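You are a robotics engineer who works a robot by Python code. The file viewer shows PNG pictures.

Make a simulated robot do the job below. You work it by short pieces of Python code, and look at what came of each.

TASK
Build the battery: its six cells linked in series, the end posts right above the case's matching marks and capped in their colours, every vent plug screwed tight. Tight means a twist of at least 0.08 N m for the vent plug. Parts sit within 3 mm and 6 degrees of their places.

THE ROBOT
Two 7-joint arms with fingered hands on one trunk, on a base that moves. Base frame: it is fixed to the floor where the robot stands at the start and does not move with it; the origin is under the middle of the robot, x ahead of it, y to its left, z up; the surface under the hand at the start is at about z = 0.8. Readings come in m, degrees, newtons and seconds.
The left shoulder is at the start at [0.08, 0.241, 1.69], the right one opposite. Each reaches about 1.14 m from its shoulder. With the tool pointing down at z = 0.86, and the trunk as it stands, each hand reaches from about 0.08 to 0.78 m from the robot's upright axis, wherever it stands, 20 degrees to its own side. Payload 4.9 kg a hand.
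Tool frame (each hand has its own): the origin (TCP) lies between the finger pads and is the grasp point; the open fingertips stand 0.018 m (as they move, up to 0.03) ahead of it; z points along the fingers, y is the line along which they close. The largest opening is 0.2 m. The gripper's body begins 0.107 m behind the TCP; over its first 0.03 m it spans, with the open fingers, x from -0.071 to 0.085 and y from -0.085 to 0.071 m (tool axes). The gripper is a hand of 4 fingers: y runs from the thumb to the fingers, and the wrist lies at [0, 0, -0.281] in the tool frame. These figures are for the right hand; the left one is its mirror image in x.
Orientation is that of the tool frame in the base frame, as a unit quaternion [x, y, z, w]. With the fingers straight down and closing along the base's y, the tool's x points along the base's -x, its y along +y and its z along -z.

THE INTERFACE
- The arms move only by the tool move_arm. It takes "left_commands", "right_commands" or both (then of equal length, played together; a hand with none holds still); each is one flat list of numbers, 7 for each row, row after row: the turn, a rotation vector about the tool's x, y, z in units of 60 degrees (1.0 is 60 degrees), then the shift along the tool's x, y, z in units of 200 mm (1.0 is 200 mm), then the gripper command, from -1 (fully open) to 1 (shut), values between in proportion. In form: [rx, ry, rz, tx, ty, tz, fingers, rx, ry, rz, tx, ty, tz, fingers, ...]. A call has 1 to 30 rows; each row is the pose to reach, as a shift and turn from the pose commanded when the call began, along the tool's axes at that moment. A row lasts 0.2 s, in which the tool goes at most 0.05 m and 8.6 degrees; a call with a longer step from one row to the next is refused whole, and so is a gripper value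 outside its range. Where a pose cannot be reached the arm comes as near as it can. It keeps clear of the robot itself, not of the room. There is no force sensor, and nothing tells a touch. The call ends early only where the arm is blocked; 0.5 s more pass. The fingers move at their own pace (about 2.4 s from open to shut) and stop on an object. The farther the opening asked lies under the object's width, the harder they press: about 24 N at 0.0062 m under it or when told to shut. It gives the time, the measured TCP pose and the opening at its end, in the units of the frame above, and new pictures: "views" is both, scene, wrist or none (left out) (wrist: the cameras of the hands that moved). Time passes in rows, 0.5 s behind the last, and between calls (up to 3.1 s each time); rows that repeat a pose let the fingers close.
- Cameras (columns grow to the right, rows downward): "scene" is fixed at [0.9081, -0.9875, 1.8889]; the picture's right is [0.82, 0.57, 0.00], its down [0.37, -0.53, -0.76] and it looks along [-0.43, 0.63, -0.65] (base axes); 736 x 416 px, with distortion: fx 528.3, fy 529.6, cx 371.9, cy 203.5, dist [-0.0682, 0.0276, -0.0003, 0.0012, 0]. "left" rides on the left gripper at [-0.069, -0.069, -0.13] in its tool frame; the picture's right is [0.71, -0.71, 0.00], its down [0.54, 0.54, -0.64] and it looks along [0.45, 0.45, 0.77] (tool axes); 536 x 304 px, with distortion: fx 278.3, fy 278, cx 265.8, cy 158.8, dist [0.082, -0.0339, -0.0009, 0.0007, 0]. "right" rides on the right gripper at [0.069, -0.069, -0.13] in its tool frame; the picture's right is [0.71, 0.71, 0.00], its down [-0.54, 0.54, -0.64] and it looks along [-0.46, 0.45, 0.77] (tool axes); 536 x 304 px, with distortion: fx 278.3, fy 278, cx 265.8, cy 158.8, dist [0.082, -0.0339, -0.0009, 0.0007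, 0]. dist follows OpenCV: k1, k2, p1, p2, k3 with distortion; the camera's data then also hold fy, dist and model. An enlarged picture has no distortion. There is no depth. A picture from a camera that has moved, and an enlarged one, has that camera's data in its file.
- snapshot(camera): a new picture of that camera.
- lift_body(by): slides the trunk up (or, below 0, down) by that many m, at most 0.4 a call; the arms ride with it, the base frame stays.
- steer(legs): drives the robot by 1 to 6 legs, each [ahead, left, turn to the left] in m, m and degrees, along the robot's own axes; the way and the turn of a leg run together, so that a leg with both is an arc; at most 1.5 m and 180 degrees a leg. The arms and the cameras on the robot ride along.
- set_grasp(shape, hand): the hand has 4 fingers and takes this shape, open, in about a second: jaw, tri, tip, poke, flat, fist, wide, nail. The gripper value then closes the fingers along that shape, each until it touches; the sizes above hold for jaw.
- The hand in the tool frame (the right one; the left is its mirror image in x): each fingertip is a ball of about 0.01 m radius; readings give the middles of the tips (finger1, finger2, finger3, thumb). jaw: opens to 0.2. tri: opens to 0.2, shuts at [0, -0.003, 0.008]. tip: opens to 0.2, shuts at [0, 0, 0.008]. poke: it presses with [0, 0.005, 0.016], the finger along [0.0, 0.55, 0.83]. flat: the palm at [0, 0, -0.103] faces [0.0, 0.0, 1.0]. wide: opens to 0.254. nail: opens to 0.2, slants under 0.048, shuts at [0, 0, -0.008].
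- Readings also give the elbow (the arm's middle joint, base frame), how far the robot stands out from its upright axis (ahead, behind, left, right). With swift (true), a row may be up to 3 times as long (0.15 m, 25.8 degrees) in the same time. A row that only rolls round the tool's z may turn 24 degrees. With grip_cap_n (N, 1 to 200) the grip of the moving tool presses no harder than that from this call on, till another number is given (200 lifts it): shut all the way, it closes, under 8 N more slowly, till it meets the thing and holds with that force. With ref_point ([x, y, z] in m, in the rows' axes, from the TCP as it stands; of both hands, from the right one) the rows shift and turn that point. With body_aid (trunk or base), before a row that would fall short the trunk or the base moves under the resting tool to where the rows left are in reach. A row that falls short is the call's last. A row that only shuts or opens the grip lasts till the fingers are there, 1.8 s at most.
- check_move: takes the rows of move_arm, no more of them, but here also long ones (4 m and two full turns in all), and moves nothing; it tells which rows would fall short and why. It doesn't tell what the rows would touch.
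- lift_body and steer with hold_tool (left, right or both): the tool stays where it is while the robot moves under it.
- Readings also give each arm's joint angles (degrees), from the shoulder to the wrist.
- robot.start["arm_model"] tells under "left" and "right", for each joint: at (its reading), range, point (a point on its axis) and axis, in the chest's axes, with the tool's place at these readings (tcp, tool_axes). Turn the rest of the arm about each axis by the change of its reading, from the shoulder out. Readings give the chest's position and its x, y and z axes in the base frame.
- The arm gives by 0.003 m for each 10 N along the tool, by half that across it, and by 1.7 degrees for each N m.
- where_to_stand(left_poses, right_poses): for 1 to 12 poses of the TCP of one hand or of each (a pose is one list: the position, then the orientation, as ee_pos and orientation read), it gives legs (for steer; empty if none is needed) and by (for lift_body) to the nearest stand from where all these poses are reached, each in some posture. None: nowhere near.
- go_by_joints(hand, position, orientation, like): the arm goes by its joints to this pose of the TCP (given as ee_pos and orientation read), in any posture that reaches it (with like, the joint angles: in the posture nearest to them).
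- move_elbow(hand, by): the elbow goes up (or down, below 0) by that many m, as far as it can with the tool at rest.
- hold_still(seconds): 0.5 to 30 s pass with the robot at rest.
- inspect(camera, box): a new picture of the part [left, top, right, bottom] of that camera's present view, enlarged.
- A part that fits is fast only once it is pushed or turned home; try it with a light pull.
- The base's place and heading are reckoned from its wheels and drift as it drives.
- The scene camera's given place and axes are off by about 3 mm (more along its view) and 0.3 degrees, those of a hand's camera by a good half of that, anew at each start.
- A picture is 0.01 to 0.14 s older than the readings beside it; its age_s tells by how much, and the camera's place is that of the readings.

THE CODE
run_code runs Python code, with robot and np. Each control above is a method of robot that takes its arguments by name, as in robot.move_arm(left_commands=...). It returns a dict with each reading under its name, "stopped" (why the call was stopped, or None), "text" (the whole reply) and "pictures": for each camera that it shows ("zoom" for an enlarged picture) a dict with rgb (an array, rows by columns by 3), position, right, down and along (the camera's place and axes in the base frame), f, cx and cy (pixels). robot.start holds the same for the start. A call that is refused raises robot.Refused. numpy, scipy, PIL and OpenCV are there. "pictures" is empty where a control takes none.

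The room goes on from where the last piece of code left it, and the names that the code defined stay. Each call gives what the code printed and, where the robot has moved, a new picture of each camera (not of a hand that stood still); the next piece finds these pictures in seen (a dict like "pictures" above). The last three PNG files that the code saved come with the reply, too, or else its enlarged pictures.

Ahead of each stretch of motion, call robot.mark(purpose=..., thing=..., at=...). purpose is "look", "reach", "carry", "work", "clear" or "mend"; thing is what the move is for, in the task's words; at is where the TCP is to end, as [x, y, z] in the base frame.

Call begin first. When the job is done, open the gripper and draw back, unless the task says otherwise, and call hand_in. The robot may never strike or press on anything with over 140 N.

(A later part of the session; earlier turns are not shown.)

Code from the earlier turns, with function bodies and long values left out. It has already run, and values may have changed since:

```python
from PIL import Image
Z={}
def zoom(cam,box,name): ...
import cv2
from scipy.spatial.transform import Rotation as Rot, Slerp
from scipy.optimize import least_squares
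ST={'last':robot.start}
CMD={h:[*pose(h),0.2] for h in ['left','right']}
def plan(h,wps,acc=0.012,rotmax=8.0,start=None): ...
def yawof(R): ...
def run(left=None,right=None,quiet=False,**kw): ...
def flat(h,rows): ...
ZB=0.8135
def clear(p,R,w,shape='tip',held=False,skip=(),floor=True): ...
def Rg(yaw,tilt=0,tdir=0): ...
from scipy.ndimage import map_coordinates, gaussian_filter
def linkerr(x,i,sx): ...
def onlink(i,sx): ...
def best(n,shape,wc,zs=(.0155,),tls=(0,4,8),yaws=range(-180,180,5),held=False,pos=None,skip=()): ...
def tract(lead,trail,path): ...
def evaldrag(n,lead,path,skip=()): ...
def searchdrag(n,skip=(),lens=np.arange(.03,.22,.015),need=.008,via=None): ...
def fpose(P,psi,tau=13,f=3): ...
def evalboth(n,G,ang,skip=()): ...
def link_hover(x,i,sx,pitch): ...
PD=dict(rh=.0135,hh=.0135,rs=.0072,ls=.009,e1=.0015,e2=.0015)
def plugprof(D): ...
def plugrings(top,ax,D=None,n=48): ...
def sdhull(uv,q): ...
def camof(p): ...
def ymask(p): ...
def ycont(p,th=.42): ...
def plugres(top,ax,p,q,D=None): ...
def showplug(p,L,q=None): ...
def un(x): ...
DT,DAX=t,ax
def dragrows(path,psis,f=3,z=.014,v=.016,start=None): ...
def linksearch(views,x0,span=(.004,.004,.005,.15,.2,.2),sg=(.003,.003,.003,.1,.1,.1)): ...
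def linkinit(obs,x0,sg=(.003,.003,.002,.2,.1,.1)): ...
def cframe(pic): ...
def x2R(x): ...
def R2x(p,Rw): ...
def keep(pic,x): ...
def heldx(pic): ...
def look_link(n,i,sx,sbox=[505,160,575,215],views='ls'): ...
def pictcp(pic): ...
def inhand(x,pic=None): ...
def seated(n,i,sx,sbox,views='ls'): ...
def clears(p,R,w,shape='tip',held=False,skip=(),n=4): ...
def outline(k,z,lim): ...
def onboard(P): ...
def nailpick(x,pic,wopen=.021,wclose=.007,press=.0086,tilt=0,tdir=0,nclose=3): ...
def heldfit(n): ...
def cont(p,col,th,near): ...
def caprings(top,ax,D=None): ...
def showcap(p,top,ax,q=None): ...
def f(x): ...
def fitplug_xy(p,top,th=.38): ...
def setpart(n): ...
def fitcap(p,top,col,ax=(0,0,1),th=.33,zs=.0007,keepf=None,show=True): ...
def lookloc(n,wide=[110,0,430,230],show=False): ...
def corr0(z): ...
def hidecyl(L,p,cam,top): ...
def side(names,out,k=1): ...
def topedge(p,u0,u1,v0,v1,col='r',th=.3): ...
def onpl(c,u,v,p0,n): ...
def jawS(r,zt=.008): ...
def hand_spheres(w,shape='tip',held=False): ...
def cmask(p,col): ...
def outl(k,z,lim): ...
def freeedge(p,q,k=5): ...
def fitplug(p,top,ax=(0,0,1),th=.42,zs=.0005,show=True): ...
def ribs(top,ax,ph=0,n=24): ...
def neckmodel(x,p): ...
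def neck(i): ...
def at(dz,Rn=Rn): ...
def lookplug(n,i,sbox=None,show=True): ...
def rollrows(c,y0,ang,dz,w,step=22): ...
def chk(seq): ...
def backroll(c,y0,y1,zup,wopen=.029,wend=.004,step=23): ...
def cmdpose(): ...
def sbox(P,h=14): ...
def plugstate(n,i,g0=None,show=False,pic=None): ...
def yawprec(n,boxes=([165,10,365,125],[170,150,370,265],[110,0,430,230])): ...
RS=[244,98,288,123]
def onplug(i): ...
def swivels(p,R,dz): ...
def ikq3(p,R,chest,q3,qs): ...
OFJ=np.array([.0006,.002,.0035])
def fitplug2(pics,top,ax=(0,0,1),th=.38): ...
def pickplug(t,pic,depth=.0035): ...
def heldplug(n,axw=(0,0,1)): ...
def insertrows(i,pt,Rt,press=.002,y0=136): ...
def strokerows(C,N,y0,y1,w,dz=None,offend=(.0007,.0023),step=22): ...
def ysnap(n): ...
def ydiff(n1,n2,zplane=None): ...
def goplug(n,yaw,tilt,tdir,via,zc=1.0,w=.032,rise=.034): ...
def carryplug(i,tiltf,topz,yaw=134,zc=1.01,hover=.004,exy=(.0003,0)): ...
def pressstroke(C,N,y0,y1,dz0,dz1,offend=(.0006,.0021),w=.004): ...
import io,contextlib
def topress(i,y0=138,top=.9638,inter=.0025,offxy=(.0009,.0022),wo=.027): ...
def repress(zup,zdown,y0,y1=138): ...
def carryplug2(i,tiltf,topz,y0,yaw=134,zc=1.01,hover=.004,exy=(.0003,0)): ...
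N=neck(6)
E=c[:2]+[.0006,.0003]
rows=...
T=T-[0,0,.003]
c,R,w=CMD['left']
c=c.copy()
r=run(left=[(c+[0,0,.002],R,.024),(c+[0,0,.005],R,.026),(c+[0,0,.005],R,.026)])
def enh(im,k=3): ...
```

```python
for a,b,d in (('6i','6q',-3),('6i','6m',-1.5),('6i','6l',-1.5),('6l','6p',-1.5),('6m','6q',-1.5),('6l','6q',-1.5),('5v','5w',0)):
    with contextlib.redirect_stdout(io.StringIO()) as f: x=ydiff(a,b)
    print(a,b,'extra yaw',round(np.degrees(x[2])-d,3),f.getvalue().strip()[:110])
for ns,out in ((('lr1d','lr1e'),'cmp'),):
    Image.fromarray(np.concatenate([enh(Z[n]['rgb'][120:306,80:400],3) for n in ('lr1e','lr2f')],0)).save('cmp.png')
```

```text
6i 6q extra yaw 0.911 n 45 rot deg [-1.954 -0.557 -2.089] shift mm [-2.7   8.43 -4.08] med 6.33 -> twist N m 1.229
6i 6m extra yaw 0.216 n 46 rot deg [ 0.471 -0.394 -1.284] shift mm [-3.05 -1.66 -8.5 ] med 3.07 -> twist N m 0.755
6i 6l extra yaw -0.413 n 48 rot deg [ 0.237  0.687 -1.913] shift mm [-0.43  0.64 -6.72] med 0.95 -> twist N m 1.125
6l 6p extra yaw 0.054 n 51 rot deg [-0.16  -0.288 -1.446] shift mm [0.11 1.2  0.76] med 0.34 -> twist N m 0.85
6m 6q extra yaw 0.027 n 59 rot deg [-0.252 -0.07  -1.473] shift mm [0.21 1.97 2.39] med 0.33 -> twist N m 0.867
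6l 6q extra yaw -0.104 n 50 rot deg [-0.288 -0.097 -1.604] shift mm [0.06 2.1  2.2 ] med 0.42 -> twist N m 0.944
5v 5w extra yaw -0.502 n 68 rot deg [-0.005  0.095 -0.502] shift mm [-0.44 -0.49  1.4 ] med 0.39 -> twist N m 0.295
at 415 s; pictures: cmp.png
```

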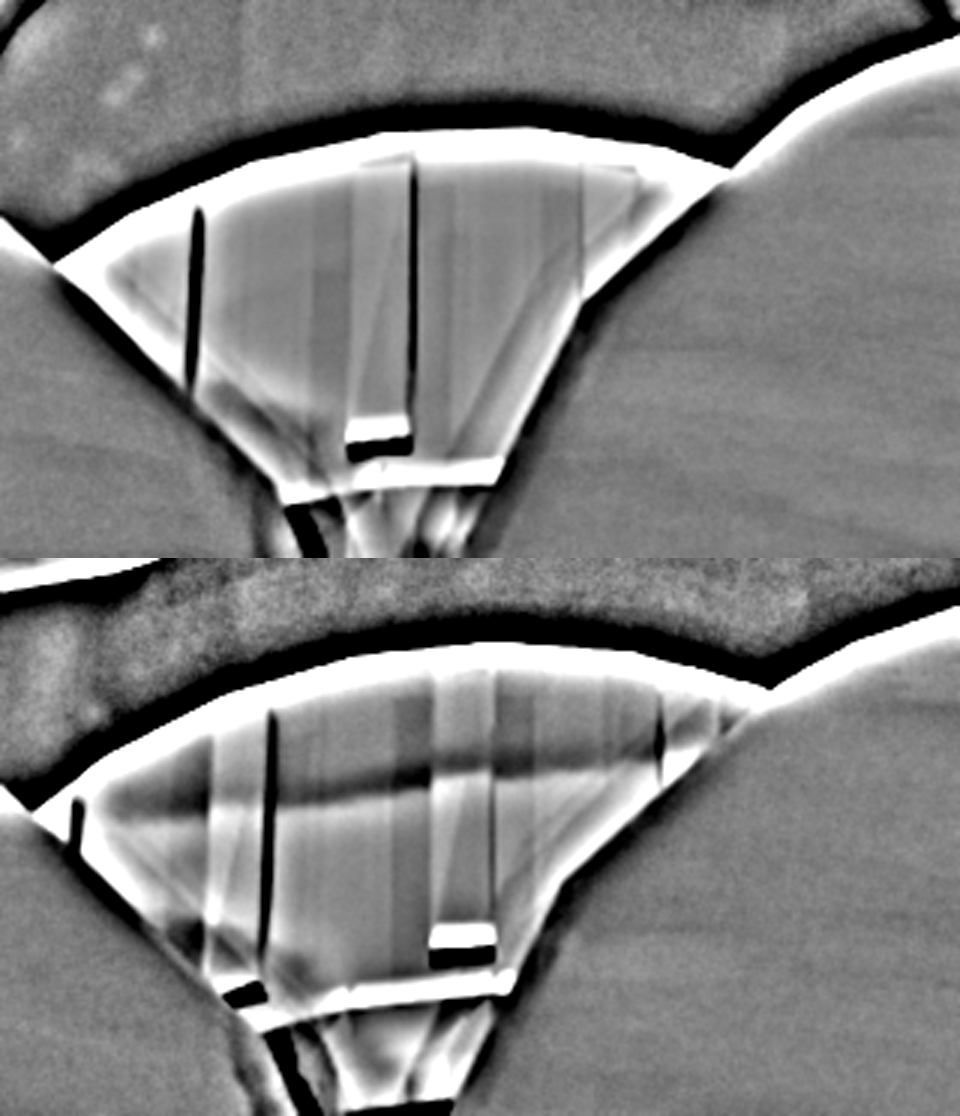

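```python
print(ST['last']['right_shape'],np.round(np.array(ST['last']['right_fingertips']),4))
for shape in ('tip',):
    S,tag=hand_spheres(.024,shape)
    for sgn in (1,-1):
        print(shape,sgn,[(a,round(float(((Rot.from_euler('y',sgn*a,degrees=True).apply(S[:,:3]-[0,0,.008]))[:,2]*-1-S[:,3]).min())*1000,1)) for a in (0,15,25,30,35,40,45,50)])
zoom('scene',sbox(np.array([.763,.323,.825]),24),'sD');showplug('sD',[(DT,DAX)]);print(DT,DAX,PD)
```

```text
tip [[ 0.1463 -0.0007 -0.0129]
 [ 0.      0.0211  0.0081]
 [-0.1433 -0.0002 -0.0105]
 [ 0.0002 -0.0208  0.0079]]
tip 1 [(0, -10.0), (15, -27.5), (25, -52.7), (30, -64.8), (35, -76.5), (40, -87.8), (45, -98.4), (50, -108.3)]
tip -1 [(0, -10.0), (15, -27.5), (25, -52.7), (30, -64.8), (35, -76.5), (40, -87.8), (45, -98.4), (50, -108.3)]
[0.769  0.328  0.8255] [ 0.7914  0.611  -0.0207] {'rh': 0.012, 'hh': 0.0125, 'rs': 0.0069, 'ls': 0.009, 'e1': 0.0012, 'e2': 0.002}
at 415 s; pictures: sD.png
```

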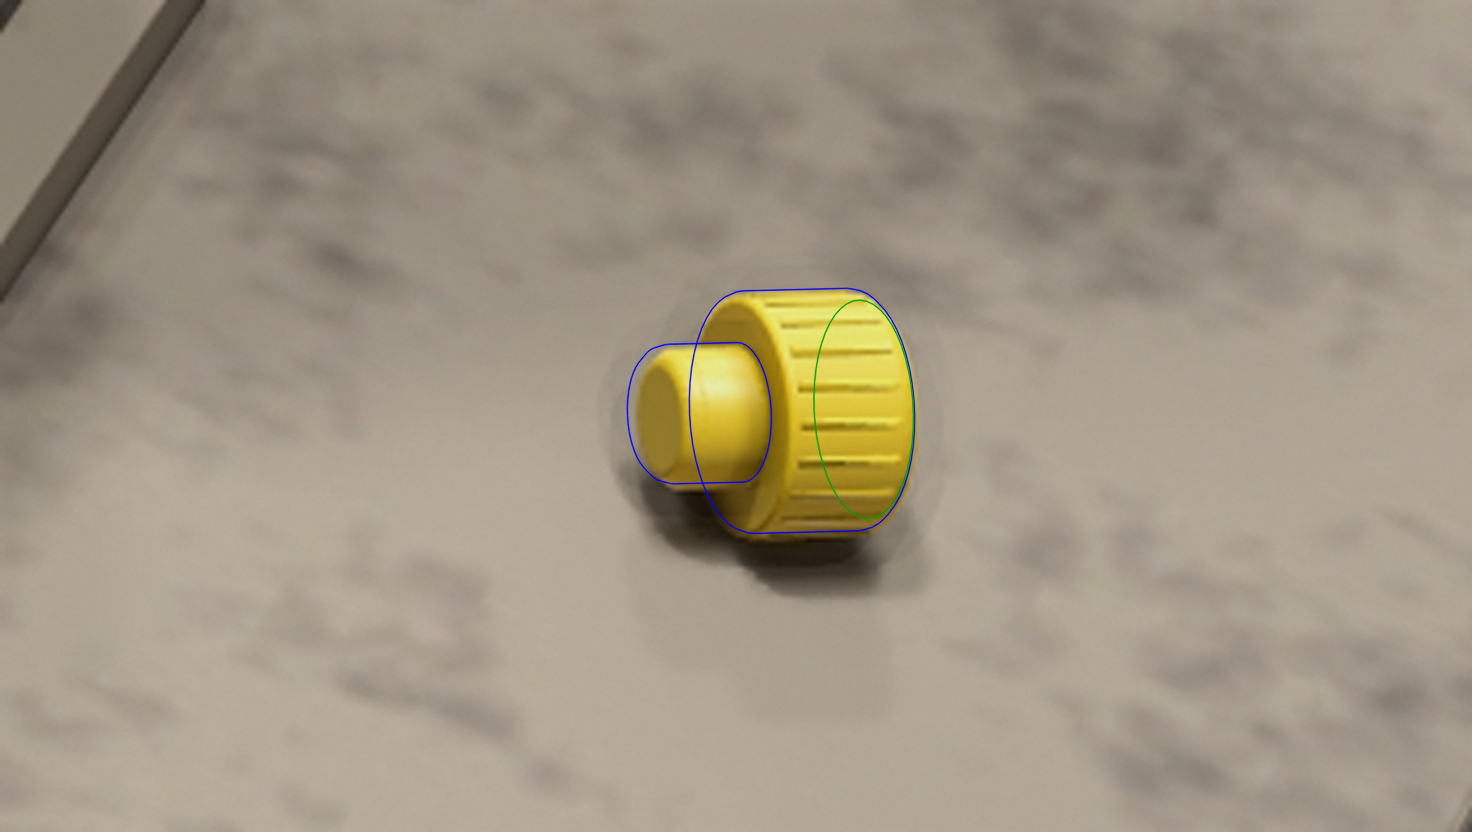

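```python
PROF=np.array([[0,0],[0,10.8],[1.2,12],[12.0,12],[12.5,11.5],[12.5,6.9],[20.2,6.9],[21.5,5.6],[21.5,0]])  # axial from the top face, radius (mm)
def closest(a,rho):
    best=(1e9,None)
    for p,q in zip(PROF[:-1],PROF[1:]):
        t=np.clip((np.array([a,rho])-p)@(q-p)/((q-p)@(q-p)),0,1);c=p+t*(q-p);d=np.hypot(a-c[0],rho-c[1])
        if d<best[0]: best=(d,c)
    return best
def simroll(a0,d=8.8,rb=10.,back=17.6):
    th=0;O=np.array([0.,12.]);Bc=np.array([a0,12+np.sqrt((12+rb)**2-d*d)]);out=[];dt=np.radians(.1)
    for k in range(901):
        e=np.array([np.cos(th),-np.sin(th)]);n=np.array([np.sin(th),np.cos(th)]);V=O+np.outer(PROF[:,0],e)-np.outer(PROF[:,1],n)
        j=np.argmin(V[:,1]-1e-4*V[:,0]);P=V[j]
        def con(B_):
            a=(B_-O)@e;h=(B_-O)@n;rho=np.hypot(h,d);ds,c=closest(a,rho);return ds-rb,O+c[0]*e+c[1]*h/rho*n,c
        g,Cp_,c=con(Bc);gr=con(Bc-[back,0])[0];com=O+7.6*e
        if k%50==0: out.append((k/10,*Bc,np.degrees(np.arctan2(P[0]-Cp_[0],Cp_[1]-P[1])),g,gr,com[0]-P[0],c[0],c[1],O[0],O[1]))
        rot=lambda X:np.array([X[1]-P[1],-(X[0]-P[0])])*dt
        Bc=Bc+rot(Cp_);O=O+rot(O);th+=dt
    return np.array(out)
np.set_printoptions(linewidth=200)
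for a0 in (6,8.5):
    o=simroll(a0);print('th, ball x, ball z, force angle, gap, rear gap, com-pivot, contact a, r, top x, z');print(o.round(1))
```

```text
th, ball x, ball z, force angle, gap, rear gap, com-pivot, contact a, r, top x, z
[[  0.    6.   32.2  14.6   0.    6.1  -4.4   6.   12.    0.   12. ]
 [  5.    8.   32.6  11.5   0.    5.8  -3.3   5.2  12.    1.1  13. ]
 [ 10.   10.1  33.    8.3   0.    5.4  -2.2   4.4  12.    2.3  13.9]
 [ 15.   12.2  33.2   5.1   0.    5.2  -1.1   3.6  12.    3.5  14.7]
 [ 20.   14.4  33.4   1.8   0.    4.9  -0.    2.8  12.    4.8  15.4]
 [ 25.   16.5  33.4  -1.5   0.    4.7   1.1   2.   12.    6.2  16. ]
 [ 30.   18.7  33.3  -4.9   0.    4.5   2.2   1.2  12.    7.6  16.4]
 [ 35.   20.9  33.5  11.7   0.    4.2  -6.4   1.2  12.    9.1  17.2]
 [ 40.   23.2  33.9   6.7   0.    4.   -5.2   1.2  12.   10.6  18.3]
 [ 45.   25.5  34.    5.8   0.    3.6  -5.9   1.2  12.   12.2  19.2]
 [ 50.   27.7  34.2   0.8   0.    3.3  -4.6   1.2  12.   14.   20.1]
 [ 55.   30.   34.1  -4.1   0.    2.8  -3.4   1.2  12.   15.7  20.8]
 [ 60.   32.3  33.8  -9.1   0.    2.2  -2.1   1.2  12.   17.6  21.4]
 [ 65.   34.5  33.4 -14.    0.    1.5  -0.8   1.2  12.   19.5  21.9]
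 [ 70.   36.7  32.7 -18.9   0.    0.8   0.5   1.2  12.   21.4  22.1]
 [ 75.   38.8  31.9 -23.8   0.   -0.1   1.8   1.2  12.   23.3  22.2]
 [ 80.   40.9  30.9 -28.5   0.   -1.    3.1   1.2  12.   25.3  22.2]
 [ 85.   42.8  29.8 -31.8   0.   -2.    4.4   0.6  11.4  27.2  21.9]
 [ 90.   44.7  28.5 -23.9   0.   -3.   -0.    0.1  10.9  29.1  21.5]]
th, ball x, ball z, force angle, gap, rear gap, com-pivot, contact a, r, top x, z
[[  0.    8.5  32.2   8.7   0.    4.4  -4.4   8.5  12.    0.   12. ]
 [  5.   10.5  32.4   5.6   0.    3.9  -3.3   7.7  12.    1.1  13. ]
 [ 10.   12.6  32.6   2.5   0.    3.4  -2.2   6.9  12.    2.3  13.9]
 [ 15.   14.6  32.6  -0.6   0.    3.   -1.1   6.1  12.    3.5  14.7]
 [ 20.   16.7  32.5  -3.8   0.    2.7  -0.    5.3  12.    4.8  15.4]
 [ 25.   18.8  32.3  -6.9   0.    2.4   1.1   4.5  12.    6.2  16. ]
 [ 30.   20.9  32.  -10.2   0.    2.1   2.2   3.7  12.    7.6  16.4]
 [ 35.   23.   32.1   9.    0.    1.8  -6.4   2.9  12.    9.1  17.2]
 [ 40.   25.2  32.4   5.3   0.    1.5  -5.2   2.1  12.   10.6  18.3]
 [ 45.   27.4  32.5   5.6   0.    1.2  -5.9   1.3  12.   12.2  19.2]
 [ 50.   29.7  32.6   0.7   0.    0.8  -4.6   1.2  12.   14.   20.1]
 [ 55.   32.   32.6  -4.3   0.    0.4  -3.4   1.2  12.   15.7  20.8]
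 [ 60.   34.3  32.3  -9.2   0.   -0.1  -2.1   1.2  12.   17.6  21.4]
 [ 65.   36.5  31.8 -14.2   0.   -0.7  -0.8   1.2  12.   19.5  21.9]
 [ 70.   38.7  31.2 -19.1   0.   -1.4   0.5   1.2  12.   21.4  22.1]
 [ 75.   40.8  30.3 -24.1   0.   -2.1   1.8   1.2  12.   23.3  22.2]
 [ 80.   42.9  29.3 -29.    0.   -2.9   3.1   1.2  12.   25.3  22.2]
 [ 85.   44.8  28.1 -33.9   0.   -3.8   4.4   1.2  12.   27.2  21.9]
 [ 90.   46.6  26.8 -27.9   0.   -4.7  -0.    1.2  12.   29.1  21.5]]
at 415 s; pictures: none, as the robot has not moved
```

```python
def fitlying(pics,top,hd):
    Q={}
    for p in pics: q=cont(p,'y',.4,top-np.r_[np.cos(hd),np.sin(hd),0]*.006);Q[p]=q[freeedge(p,q)]
    f=lambda x:np.concatenate([plugres(np.r_[x[:2],ZB+.012],np.r_[np.cos(x[2]),np.sin(x[2]),0],p,q) for p,q in Q.items()])
    x=np.r_[top[:2],hd]
    for fs in (3,.7): x=(r_:=least_squares(f,x,loss='cauchy',f_scale=fs,x_scale=[.001,.001,.05])).x
    print(pics,x[:2].round(4),np.degrees(x[2]).round(1),np.median(np.abs(r_.fun)).round(2));return np.r_[x[:2],ZB+.012],x[2],Q
D1,hd,Q=fitlying(['sD'],DT,np.radians(37.7));showplug('sD',[(D1,np.r_[np.cos(hd),np.sin(hd),0])],Q['sD'])
o=simroll(5.3,back=17.6)
def rollpose(bx,bz,top,hd,lean=5,yaw=None):
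    u=-np.r_[np.cos(hd),np.sin(hd),0];R=Rg(np.degrees(hd)+135 if yaw is None else yaw,lean,np.degrees(hd)+180);fr=R.apply([0,0,.008])+Rot.from_rotvec(np.radians(lean)*np.cross([0,0,1],u)).apply(u)*.0088
    return np.r_[top[:2],ZB]+u*bx/1000+[0,0,bz/1000]-fr,R
for k in (0,8,16):
    p,R_=rollpose(o[k,1],o[k,2],D1,hd);print(o[k,:3].round(1),p.round(4),round(yawof(R_),1),clears(p,R_,.004,'jaw',False,['D'],n=3))
p,R_=rollpose(o[17,1],o[17,2],D1,hd,0);print(clears(p+[0,0,-.012],R_,.032,'jaw',False,['D'],n=3))
```

```text
['sD'] [0.7693 0.3277] 37.9 0.6
[ 0.   5.3 32.2] [0.7715 0.3294 0.8544] 173.0 [(21.6, 'case', 'f1s0'), (26.6, 'heads', 'f1s0'), (31.2, 'on_L5', 'f1s0')]
[40.  22.6 34.2] [0.7579 0.3188 0.8564] 173.0 [(8.3, 'case', 'f1s0'), (13.2, 'heads', 'f1s0'), (16.2, 'on_L5', 'f1s0')]
[80.  40.2 31.3] [0.7439 0.308  0.8535] 173.0 [(-5.4, 'case', 'f1s0'), (-0.5, 'heads', 'f1s0'), (3.4, 'on_L5', 'f1s0')]
[(-10.6, 'case', 'f1s0'), (-1.2, 'heads', 'f1s0'), (5.1, 'on_L5', 'f1s0')]
at 415 s; pictures: sD.png
```

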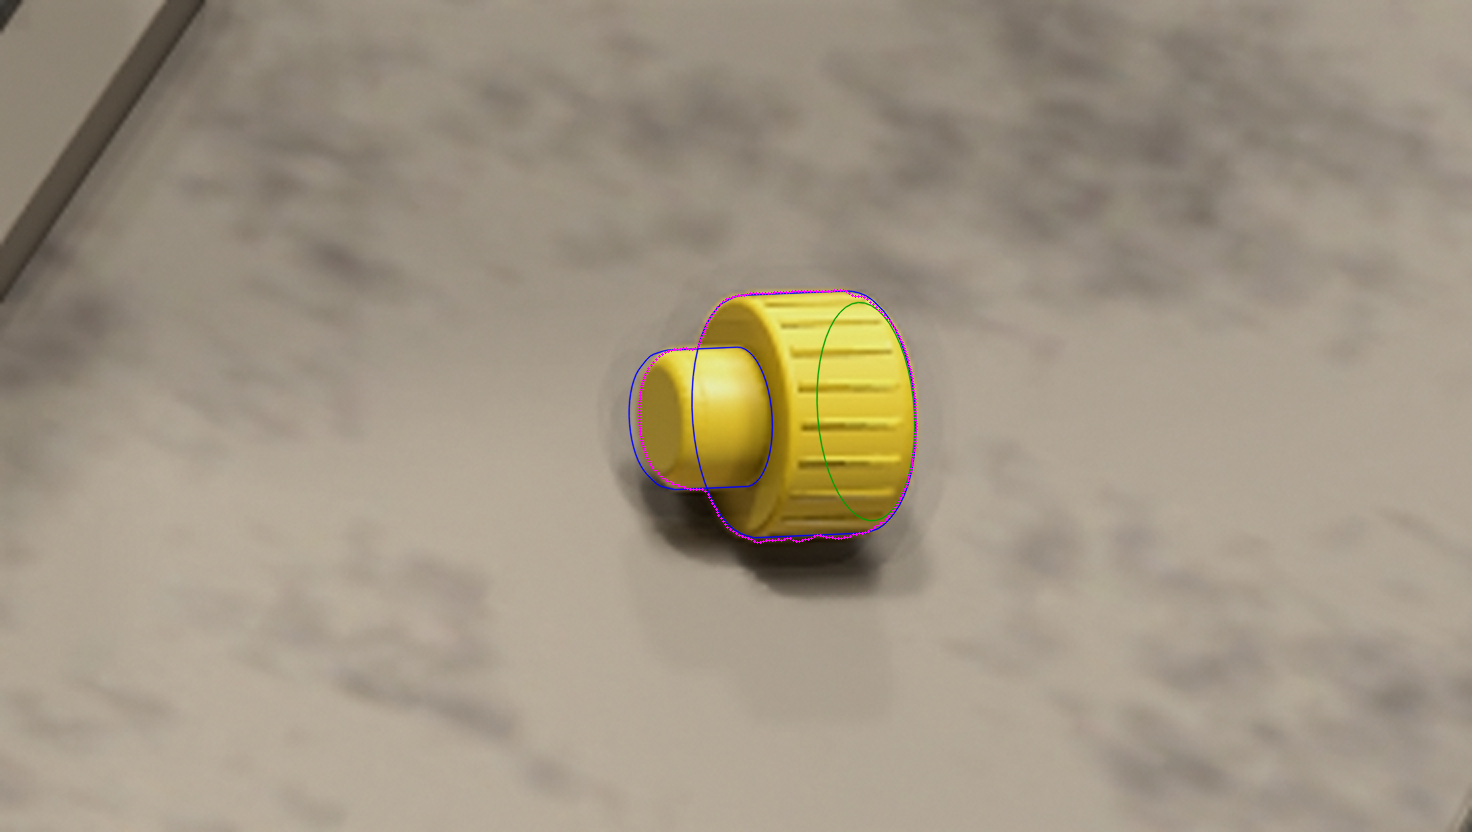

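```python
for a0 in (4,4.5,5.3):
    o=simroll(a0);print(a0,'force0',o[0,3].round(1),'rear gap',dict(zip(o[12:,0].astype(int).tolist(),o[12:,5].round(1).tolist())),'x',o[12:,1].round(1),'z',o[:,2].round(1))
o=simroll(4.6)
def rollpath(top,hd,o,steer=0,lean=0,ldir=0,s0=10,s1=60):
    """poses along the roll; the heading is steered about the stub's pivot"""
    out=[];u=-np.r_[np.cos(hd),np.sin(hd),0];base=np.r_[top[:2],ZB]
    for th,bx,bz in o[:,:3]:
        a=steer*np.clip((th-s0)/(s1-s0),0,1);Q=Rot.from_euler('z',a,degrees=True);piv=base+u*(.012 if th<33 else .0225)
        ball=piv+Q.apply(base+u*bx/1000-piv)+[0,0,bz/1000];R=Rg(np.degrees(hd)+135+a,lean,ldir)
        out.append((ball-R.apply([-.00625,.00625,.008]),R))
    return out
for st,ln,ld in ((0,0,0),(-12,0,0),(-20,0,0),(0,3,308),(-15,3,300),(-25,0,0)):
    P=rollpath(D1,hd,o,st,ln,ld);print(st,ln,ld,[clears(*P[k],.005,'jaw',False,['D'],n=1)[0] for k in (10,14,15,16)],P[16][0].round(4))
print(Rg(173).apply([-1,1,0]))
```

```text
4 force0 19.2 rear gap {60: 3.8, 65: 3.1, 70: 2.2, 75: 1.3, 80: 0.3, 85: -0.7, 90: -1.8} x [30.4 32.7 34.8 37.  39.1 41.1 43.1] z [32.2 32.8 33.3 33.8 34.1 34.2 34.1 34.3 34.7 34.9 35.  34.9 34.7 34.2 33.6 32.9 32.  30.9 29.7]
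4.5 force0 18.1 rear gap {60: 3.5, 65: 2.7, 70: 1.9, 75: 0.9, 80: -0.0, 85: -1.0, 90: -2.1} x [30.9 33.1 35.3 37.5 39.5 41.6 43.5] z [32.2 32.8 33.3 33.6 33.9 34.  33.9 34.1 34.5 34.7 34.8 34.8 34.5 34.1 33.4 32.6 31.7 30.7 29.5]
5.3 force0 16.2 rear gap {60: 2.8, 65: 2.1, 70: 1.3, 75: 0.4, 80: -0.6, 85: -1.5, 90: -2.5} x [31.7 33.9 36.1 38.2 40.2 42.2 44.2] z [32.2 32.7 33.1 33.4 33.6 33.7 33.6 33.8 34.2 34.4 34.5 34.4 34.2 33.7 33.1 32.3 31.3 30.2 29. ]
0 0 0 [(9.1, 'case', 'f1s0'), (2.1, 'case', 'f1s0'), (0.5, 'case', 'f1s0'), (-1.2, 'case', 'f1s0')] [0.745  0.3088 0.8532]
-12 0 0 [(11.3, 'case', 'f1s0'), (4.1, 'case', 'f1s0'), (2.2, 'case', 'f1s0'), (0.3, 'case', 'f1s0')] [0.7441 0.3103 0.8532]
-20 0 0 [(13.5, 'case', 'f1s0'), (6.8, 'case', 'f1s0'), (4.8, 'case', 'f1s0'), (2.8, 'case', 'f1s0')] [0.7437 0.3114 0.8532]
0 3 308 [(10.9, 'case', 'f1s0'), (3.9, 'case', 'f1s0'), (2.3, 'case', 'f1s0'), (0.7, 'case', 'f1s0')] [0.7453 0.3085 0.8532]
-15 3 300 [(13.5, 'case', 'f1s0'), (6.5, 'case', 'f1s0'), (4.5, 'case', 'f1s0'), (2.6, 'case', 'f1s0')] [0.7441 0.3103 0.8531]
-25 0 0 [(15.3, 'case', 'f1s0'), (9.1, 'case', 'f1s0'), (7.0, 'case', 'f1s0'), (5.0, 'case', 'f1s0')] [0.7435 0.3121 0.8532]
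[-1.1144 -0.8707  0.    ]
at 415 s; pictures: none, as the robot has not moved
```

```python
def rollpath(top,hd,o,steer=-25,s0=10,s1=60):
    out=[];u=-np.r_[np.cos(hd),np.sin(hd),0];base=np.r_[top[:2],ZB]
    for th,bx,bz in o[:,:3]:
        a=steer*np.clip((th-s0)/(s1-s0),0,1);Q=Rot.from_euler('z',a,degrees=True);piv=base+u*np.interp(th,[30,36],[.012,.0215])
        ball=piv+Q.apply(base+u*bx/1000-piv)+[0,0,bz/1000];R=Rg(np.degrees(hd)-45+a)
        out.append((ball-Q.apply(u)*.0088+[0,0,.0082],R))
    return out
P=rollpath(D1,hd,o);print([clears(*P[k],.005,'jaw',False,['D'],n=1)[0] for k in (0,10,14,15,16)])
c,R0,w=CMD['left'];H=P[0][0]+[0,0,.024]+OFJ;yD=np.degrees(hd)-45;c1=c+[0,0,.03];ys=np.linspace(-241,yD,5)
rows=plan('left',[dict(p=c1,R=Rg(-233),v=.025,b=.016),dict(p=np.r_[c1[:2]+(H-c1)[:2]*.35,1.008],R=Rg(ys[1]+5),b=.03,w=.034),dict(p=np.r_[c1[:2]+(H-c1)[:2]*.8,1.006],R=Rg(ys[2]+10),b=.03),dict(p=np.r_[H[:2]+[.008,0],.965],R=Rg(ys[3]+12),b=.03),dict(p=H+[.003,0,.03],R=Rg(yD),b=.02),dict(p=H,v=.025)],rotmax=19)
cl_=[clear(p-OFJ,R_,w_,'jaw',False,['D'])[:2] for p,R_,w_ in rows];print(len(rows),cl_,[round(yawof(R_)) for p,R_,w_ in rows])
t=robot.check_move(left_commands=flat('left',rows+[(p+OFJ,R_,.004) for p,R_ in P[::3]]))['text'];print(t[:150])
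if min(cl_[1:])[0]>.006 and t.startswith('every'):
    robot.mark(purpose='mend',thing='vent plug lying on its side',at=[float(v) for v in P[0][0]+OFJ])
    run(left=rows,swift=True)
    zoom('left',[205,60,335,190],'lD1');zoom('scene',sbox(np.array([.763,.323,.825]),24),'sD1')
    Dl,hl,Q=fitlying(['lD1'],D1,hd);showplug('lD1',[(Dl,np.r_[np.cos(hl),np.sin(hl),0])],Q['lD1']);pp,R_=pictcp('lD1');print('pictcp',pp,'cmd-pp',((CMD['left'][0]-pp)*1000).round(1),'rel',((Dl-pp)*1000).round(1),yawof(R_))
```

```text
[(26.0, 'case', 'f3s0'), (15.1, 'case', 'f3s0'), (8.8, 'case', 'f3s0'), (6.8, 'case', 'f3s0'), (4.7, 'case', 'f3s0')]
16 [(0.0099, 'plug5'), (0.0245, 'plug5'), (0.0265, 'plug6'), (0.0279, 'plug6'), (0.0341, 'plug6'), (0.0392, 'post5+1'), (0.0488, 'post5+1'), (0.0541, 'post6+1'), (0.0561, 'on_L5'), (0.0571, 'on_L5'), (0.0621, 'on_L5'), (0.0636, 'heads'), (0.0436, 'on_L5'), (0.0325, 'on_L5'), (0.0249, 'heads'), (0.0203, 'case')] [123, 132, 148, 167, -174, -155, -136, -117, -98, -79, -60, -41, -22, -8, -7, -7]
every row is in reach
left fingertips at the last pose, as now bent (base frame): [[0.76, 0.303, 0.845], [0.751, 0.333, 0.844], [0.72, 0.323, 0.844], 
t 418.6 left [0.7748 0.3297 0.8789] yaw -7.11 err mm [ 1.6 -2.6 -2.5] deg [ 0.11 -0.01 -0.  ] w 0.0333 q [-20.7, 49.4, 75.4, 51.8, -49.3, -75.2, 51.8] stopped None
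['lD1'] [0.7697 0.3281] 36.1 0.55
pictcp [0.774  0.331  0.8792] cmd-pp [-0.8  1.3  2.1] rel [ -4.4  -2.9 -53.7] -7.085761729843196
at 419 s; pictures: scene, left, sD1.png, lD1.png
```

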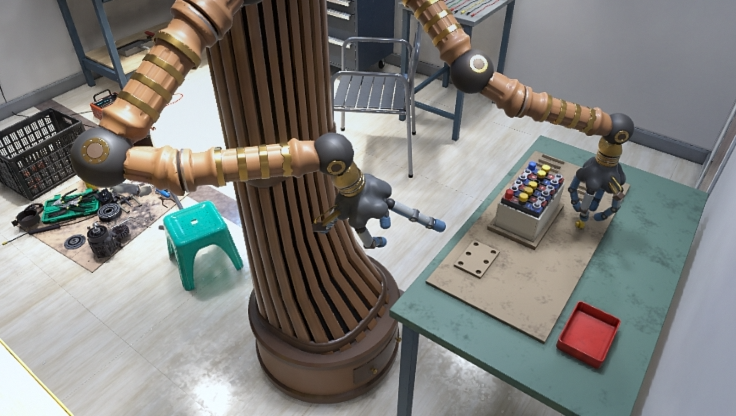

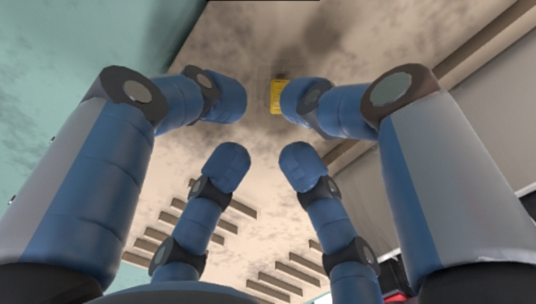

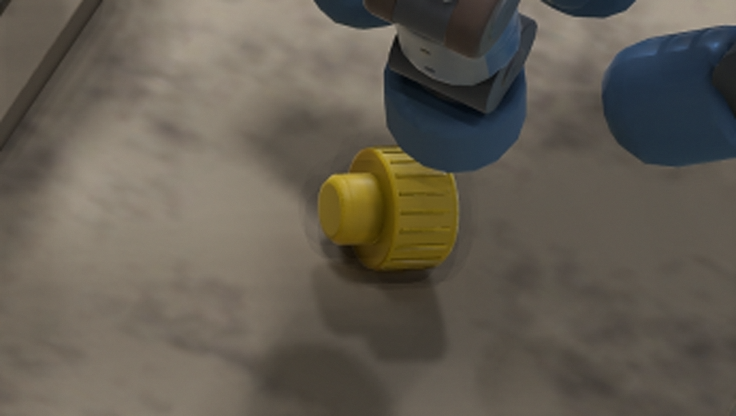

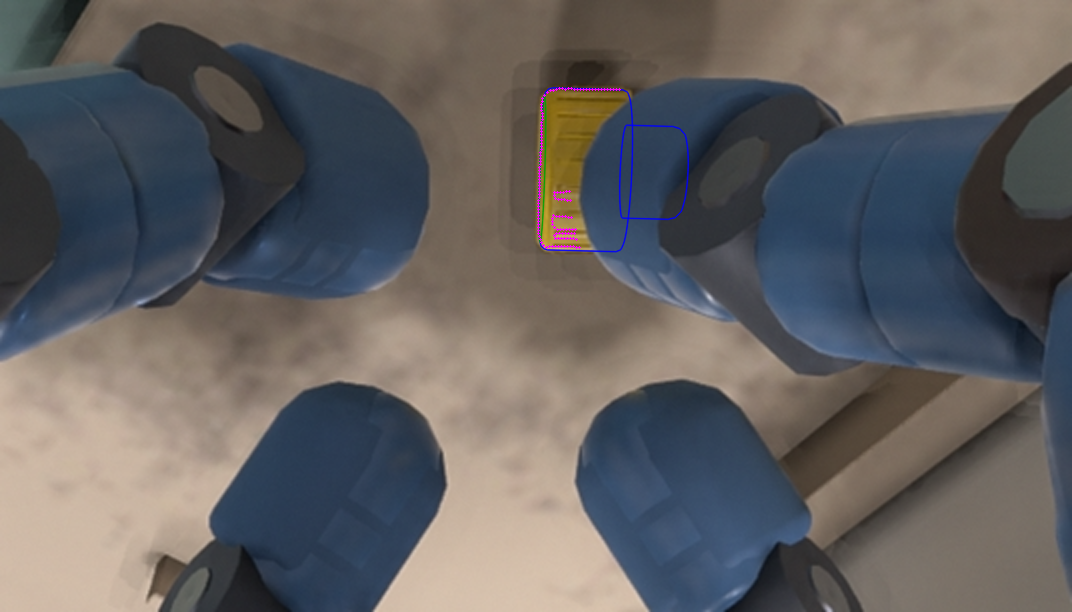

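```python
Dm=np.array([.7696,.3280,ZB+.012]);hm=np.radians(37.2);P=rollpath(Dm,hm,o)
OD=np.array([.0002,.0023,.0032-.0012]);S0=P[0][0]+OD;R=P[0][1];c=CMD['left'][0].copy()
rows=[(c+(S0-c)*f,R,w_) for f,w_ in ((.15,.022),(.45,.010),(.7,.004),(.86,.004),(.95,.004),(1,.004))]
r=run(left=rows)
print(np.round(np.array(r['left_fingertips'])*1000,1))
zoom('left',[225,70,325,170],'lD2');zoom('scene',sbox(np.array([.763,.323,.825]),24),'sD2');pp,R_=pictcp('lD2');print('pictcp',pp,'cmd-pp',((CMD['left'][0]-pp)*1000).round(1),'rel',((Dm-pp)*1000).round(1))
ax=np.r_[np.cos(hm),np.sin(hm),0];showplug('lD2',[(Dm,ax)]);showplug('sD2',[(D1,np.r_[np.cos(hd),np.sin(hd),0])])
```

```text
t 420.1 left [0.7742 0.3332 0.8557] yaw -7.57 err mm [ 1.1  0.4 -0.2] deg [ 0.23 -0.02  0.23] w 0.003 q [-17.7, 48.9, 74.2, 46.1, -49.7, -71.8, 53.3] stopped None
[[-13.2  -0.4   8.3]
 [  0.3  13.5   9.3]
 [ 12.7  -0.7   8.3]
 [  0.1 -12.3   9.2]]
pictcp [0.7754 0.3332 0.8539] cmd-pp [-2.3 -0.4  2. ] rel [ -5.8  -5.2 -28.4]
at 420 s; pictures: scene, left, lD2.png, sD2.png
```

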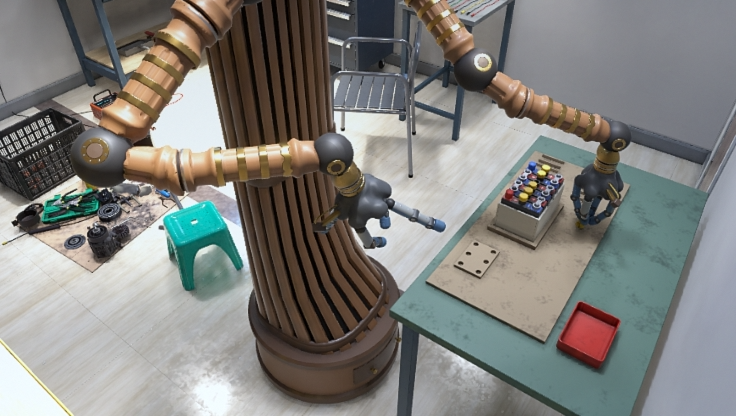

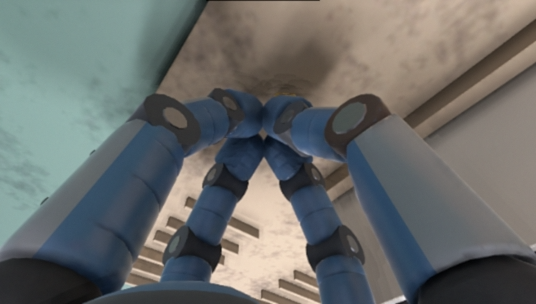

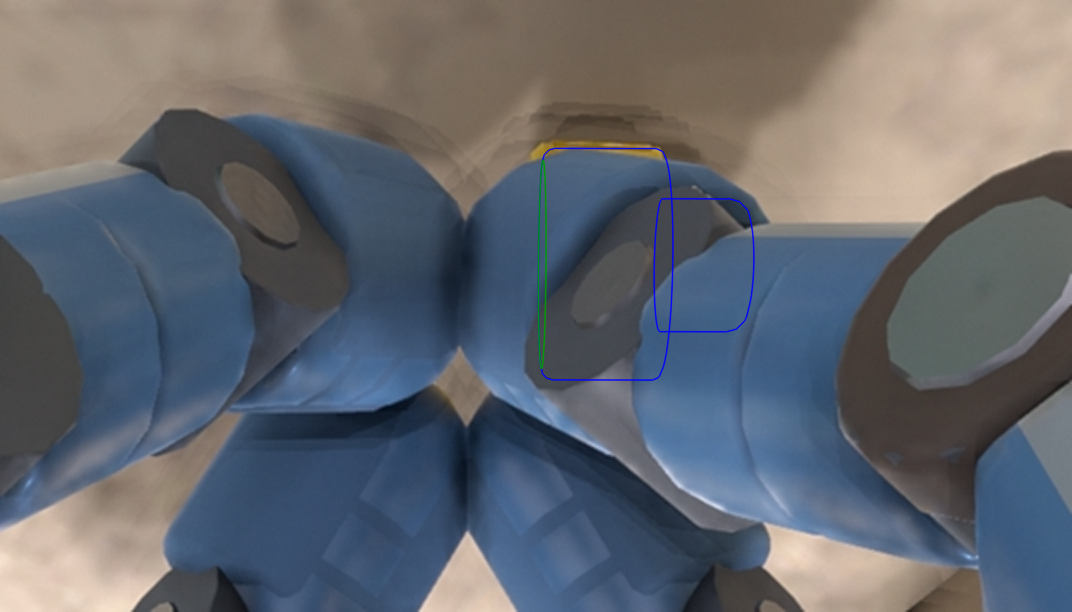

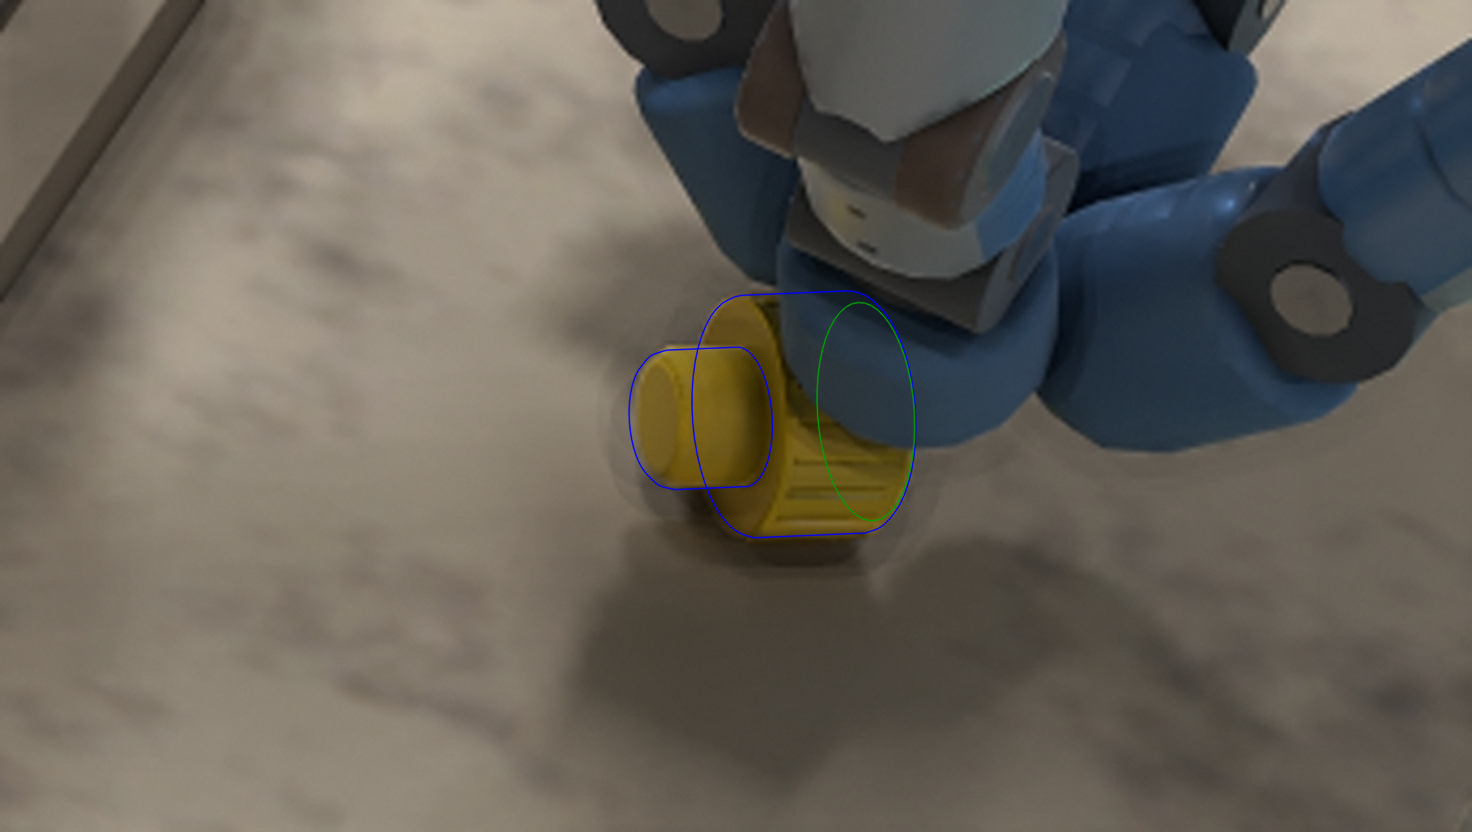

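```python
o=simroll(2.4);print(o[:,[0,1,2,3,5]].round(1).T)
P=rollpath(Dm,hm,o);S0=CMD['left'][0].copy();OD=S0-P[0][0];print(OD)
rows=[(P[k][0]+OD,P[k][1],.004) for k in (1,2,4,5,6)]
r=run(left=rows)
print(np.round(np.array(r['left_fingertips'])*1000,1))
zoom('left',[225,70,325,170],'lD3');zoom('scene',sbox(np.array([.763,.323,.825]),24),'sD3');pp,R_=pictcp('lD3');print('pictcp',pp,'cmd-pp',((CMD['left'][0]-pp)*1000).round(1))
def simplug(k,o,top=Dm,hd=hm,steer=-25,s0=10,s1=60):
    th=o[k,0];u=-np.r_[np.cos(hd),np.sin(hd),0];base=np.r_[top[:2],ZB];Q=Rot.from_euler('z',steer*np.clip((th-s0)/(s1-s0),0,1),degrees=True);piv=base+u*np.interp(th,[30,36],[.012,.0215])
    return piv+Q.apply(base+u*o[k,9]/1000-piv)+[0,0,o[k,10]/1000],Q.apply(-u)*np.cos(np.radians(th))+[0,0,np.sin(np.radians(th))]
showplug('lD3',[simplug(6,o)]);showplug('sD3',[simplug(6,o)])
```

```text
[[  0.    5.   10.   15.   20.   25.   30.   35.   40.   45.   50.   55.   60.   65.   70.   75.   80.   85.   90. ]
 [  2.4   4.4   6.6   8.7  10.9  13.1  15.3  17.5  19.8  22.   24.3  26.6  28.8  31.1  33.3  35.5  37.6  39.6  41.6]
 [ 32.2  32.9  33.6  34.1  34.4  34.5  34.4  34.7  35.   35.2  35.4  35.3  35.1  34.7  34.2  33.5  32.7  31.7  30.5]
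 [ 22.7  19.3  15.2  10.2   5.2   0.2  -4.8  11.9   6.9   6.    1.1  -3.7  -7.7 -11.  -14.8 -19.7 -24.4 -29.2 -22.3]
 [  8.9   8.7   8.6   8.4   8.2   8.    7.8   7.6   7.2   6.9   6.4   5.7   5.    4.2   3.3   2.3   1.3   0.1  -1. ]]
[-0.0016  0.001   0.002 ]
t 421.4 left [0.7653 0.3236 0.8546] yaw -17.83 err mm [ 1.9 -0.6 -3.5] deg [-0.02 -0.11 -0.03] w 0.004 q [-20.8, 47.0, 73.6, 50.4, -46.7, -73.8, 42.7] stopped None
[[-13.2  -0.4   8.3]
 [  0.3  13.5   9.3]
 [ 12.7  -0.7   8.3]
 [ -0.8 -13.2   8. ]]
pictcp [0.7639 0.323  0.8554] cmd-pp [-0.5  1.3  2.7]
at 421 s; pictures: scene, left, lD3.png, sD3.png
```

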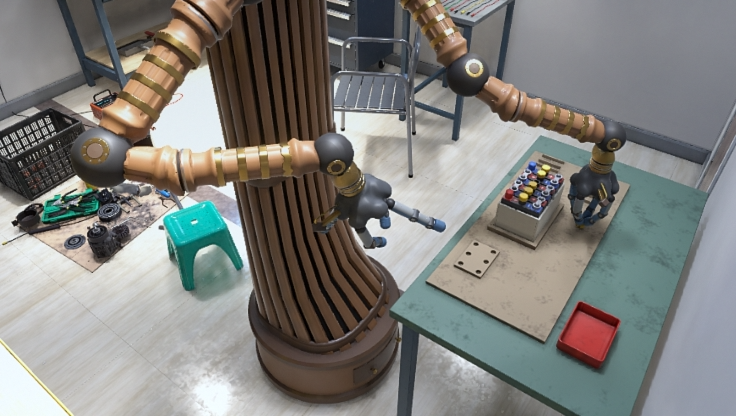

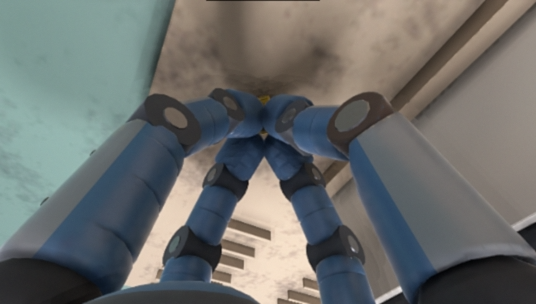

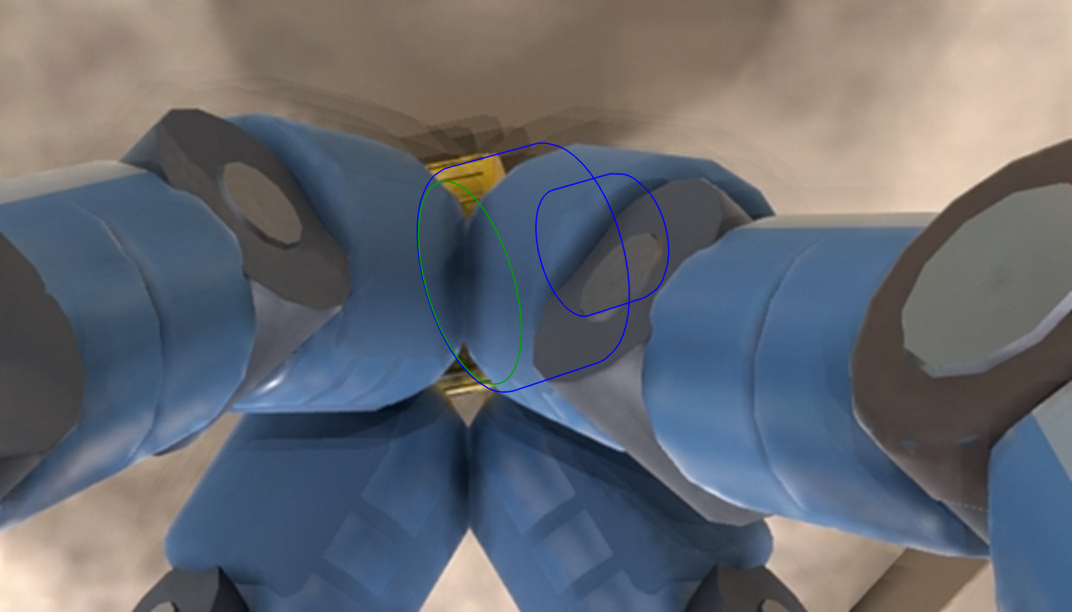

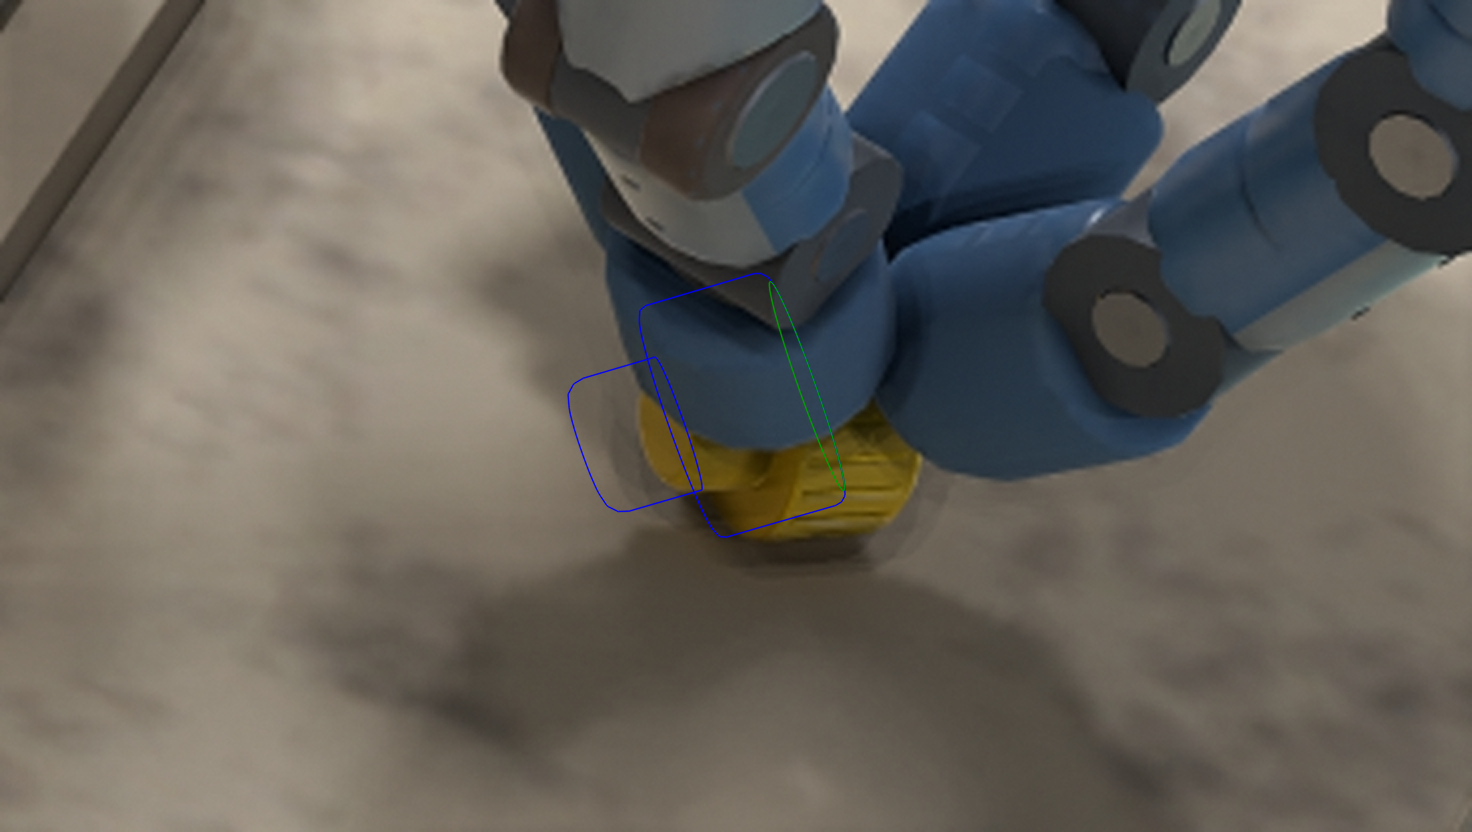

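```python
D2,h2,Q=fitlying(['sD3'],D1,hd)
Dm2=Dm+(D2-D1);hm2=hm+(h2-hd)*.7;o=simroll(5.0);P=rollpath(Dm2,hm2,o)
c,R0,w=CMD['left'];S0=P[0][0]+[0,.0012,.0008];R=P[0][1];sl=Slerp([0,1],Rot.concatenate([R0,R]));print(S0,S0-c)
rows=[(np.r_[c[:2]+(S0-c)[:2]*f,z],sl(f),.004) for f,z in ((.25,c[2]+.0015),(.8,c[2]+.002),(1,c[2]+.001),(1,S0[2]+.002),(1,S0[2]))]
r=run(left=rows)
print(np.round(np.array(r['left_fingertips'])*1000,1))
zoom('left',[225,70,325,170],'lD4');zoom('scene',sbox(np.array([.763,.323,.825]),24),'sD4');pp,R_=pictcp('lD4');print('pictcp',pp,'cmd-pp',((CMD['left'][0]-pp)*1000).round(1),'rel',((Dm2-pp)*1000).round(1))
ax=np.r_[np.cos(hm2),np.sin(hm2),0];showplug('lD4',[(Dm2,ax)]);showplug('sD4',[(D2,np.r_[np.cos(h2),np.sin(h2),0])])
```

```text
['sD3'] [0.7693 0.3279] 39.7 0.37
[0.7726 0.3317 0.8547] [ 0.0093  0.0075 -0.0035]
t 422.7 left [0.7736 0.3308 0.8541] yaw -6.42 err mm [ 1.  -0.9 -0.6] deg [-0.11  0.12  0.09] w 0.0038 q [-17.6, 48.6, 73.6, 46.0, -49.0, -72.2, 54.7] stopped None
[[-13.2  -0.4   8.3]
 [  0.3  13.5   9.3]
 [ 12.3  -0.1   7.8]
 [ -0.8 -13.2   8. ]]
pictcp [0.7728 0.3306 0.8538] cmd-pp [-0.2  1.1  0.9] rel [ -3.2  -2.4 -28.3]
at 423 s; pictures: scene, left, lD4.png, sD4.png
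```

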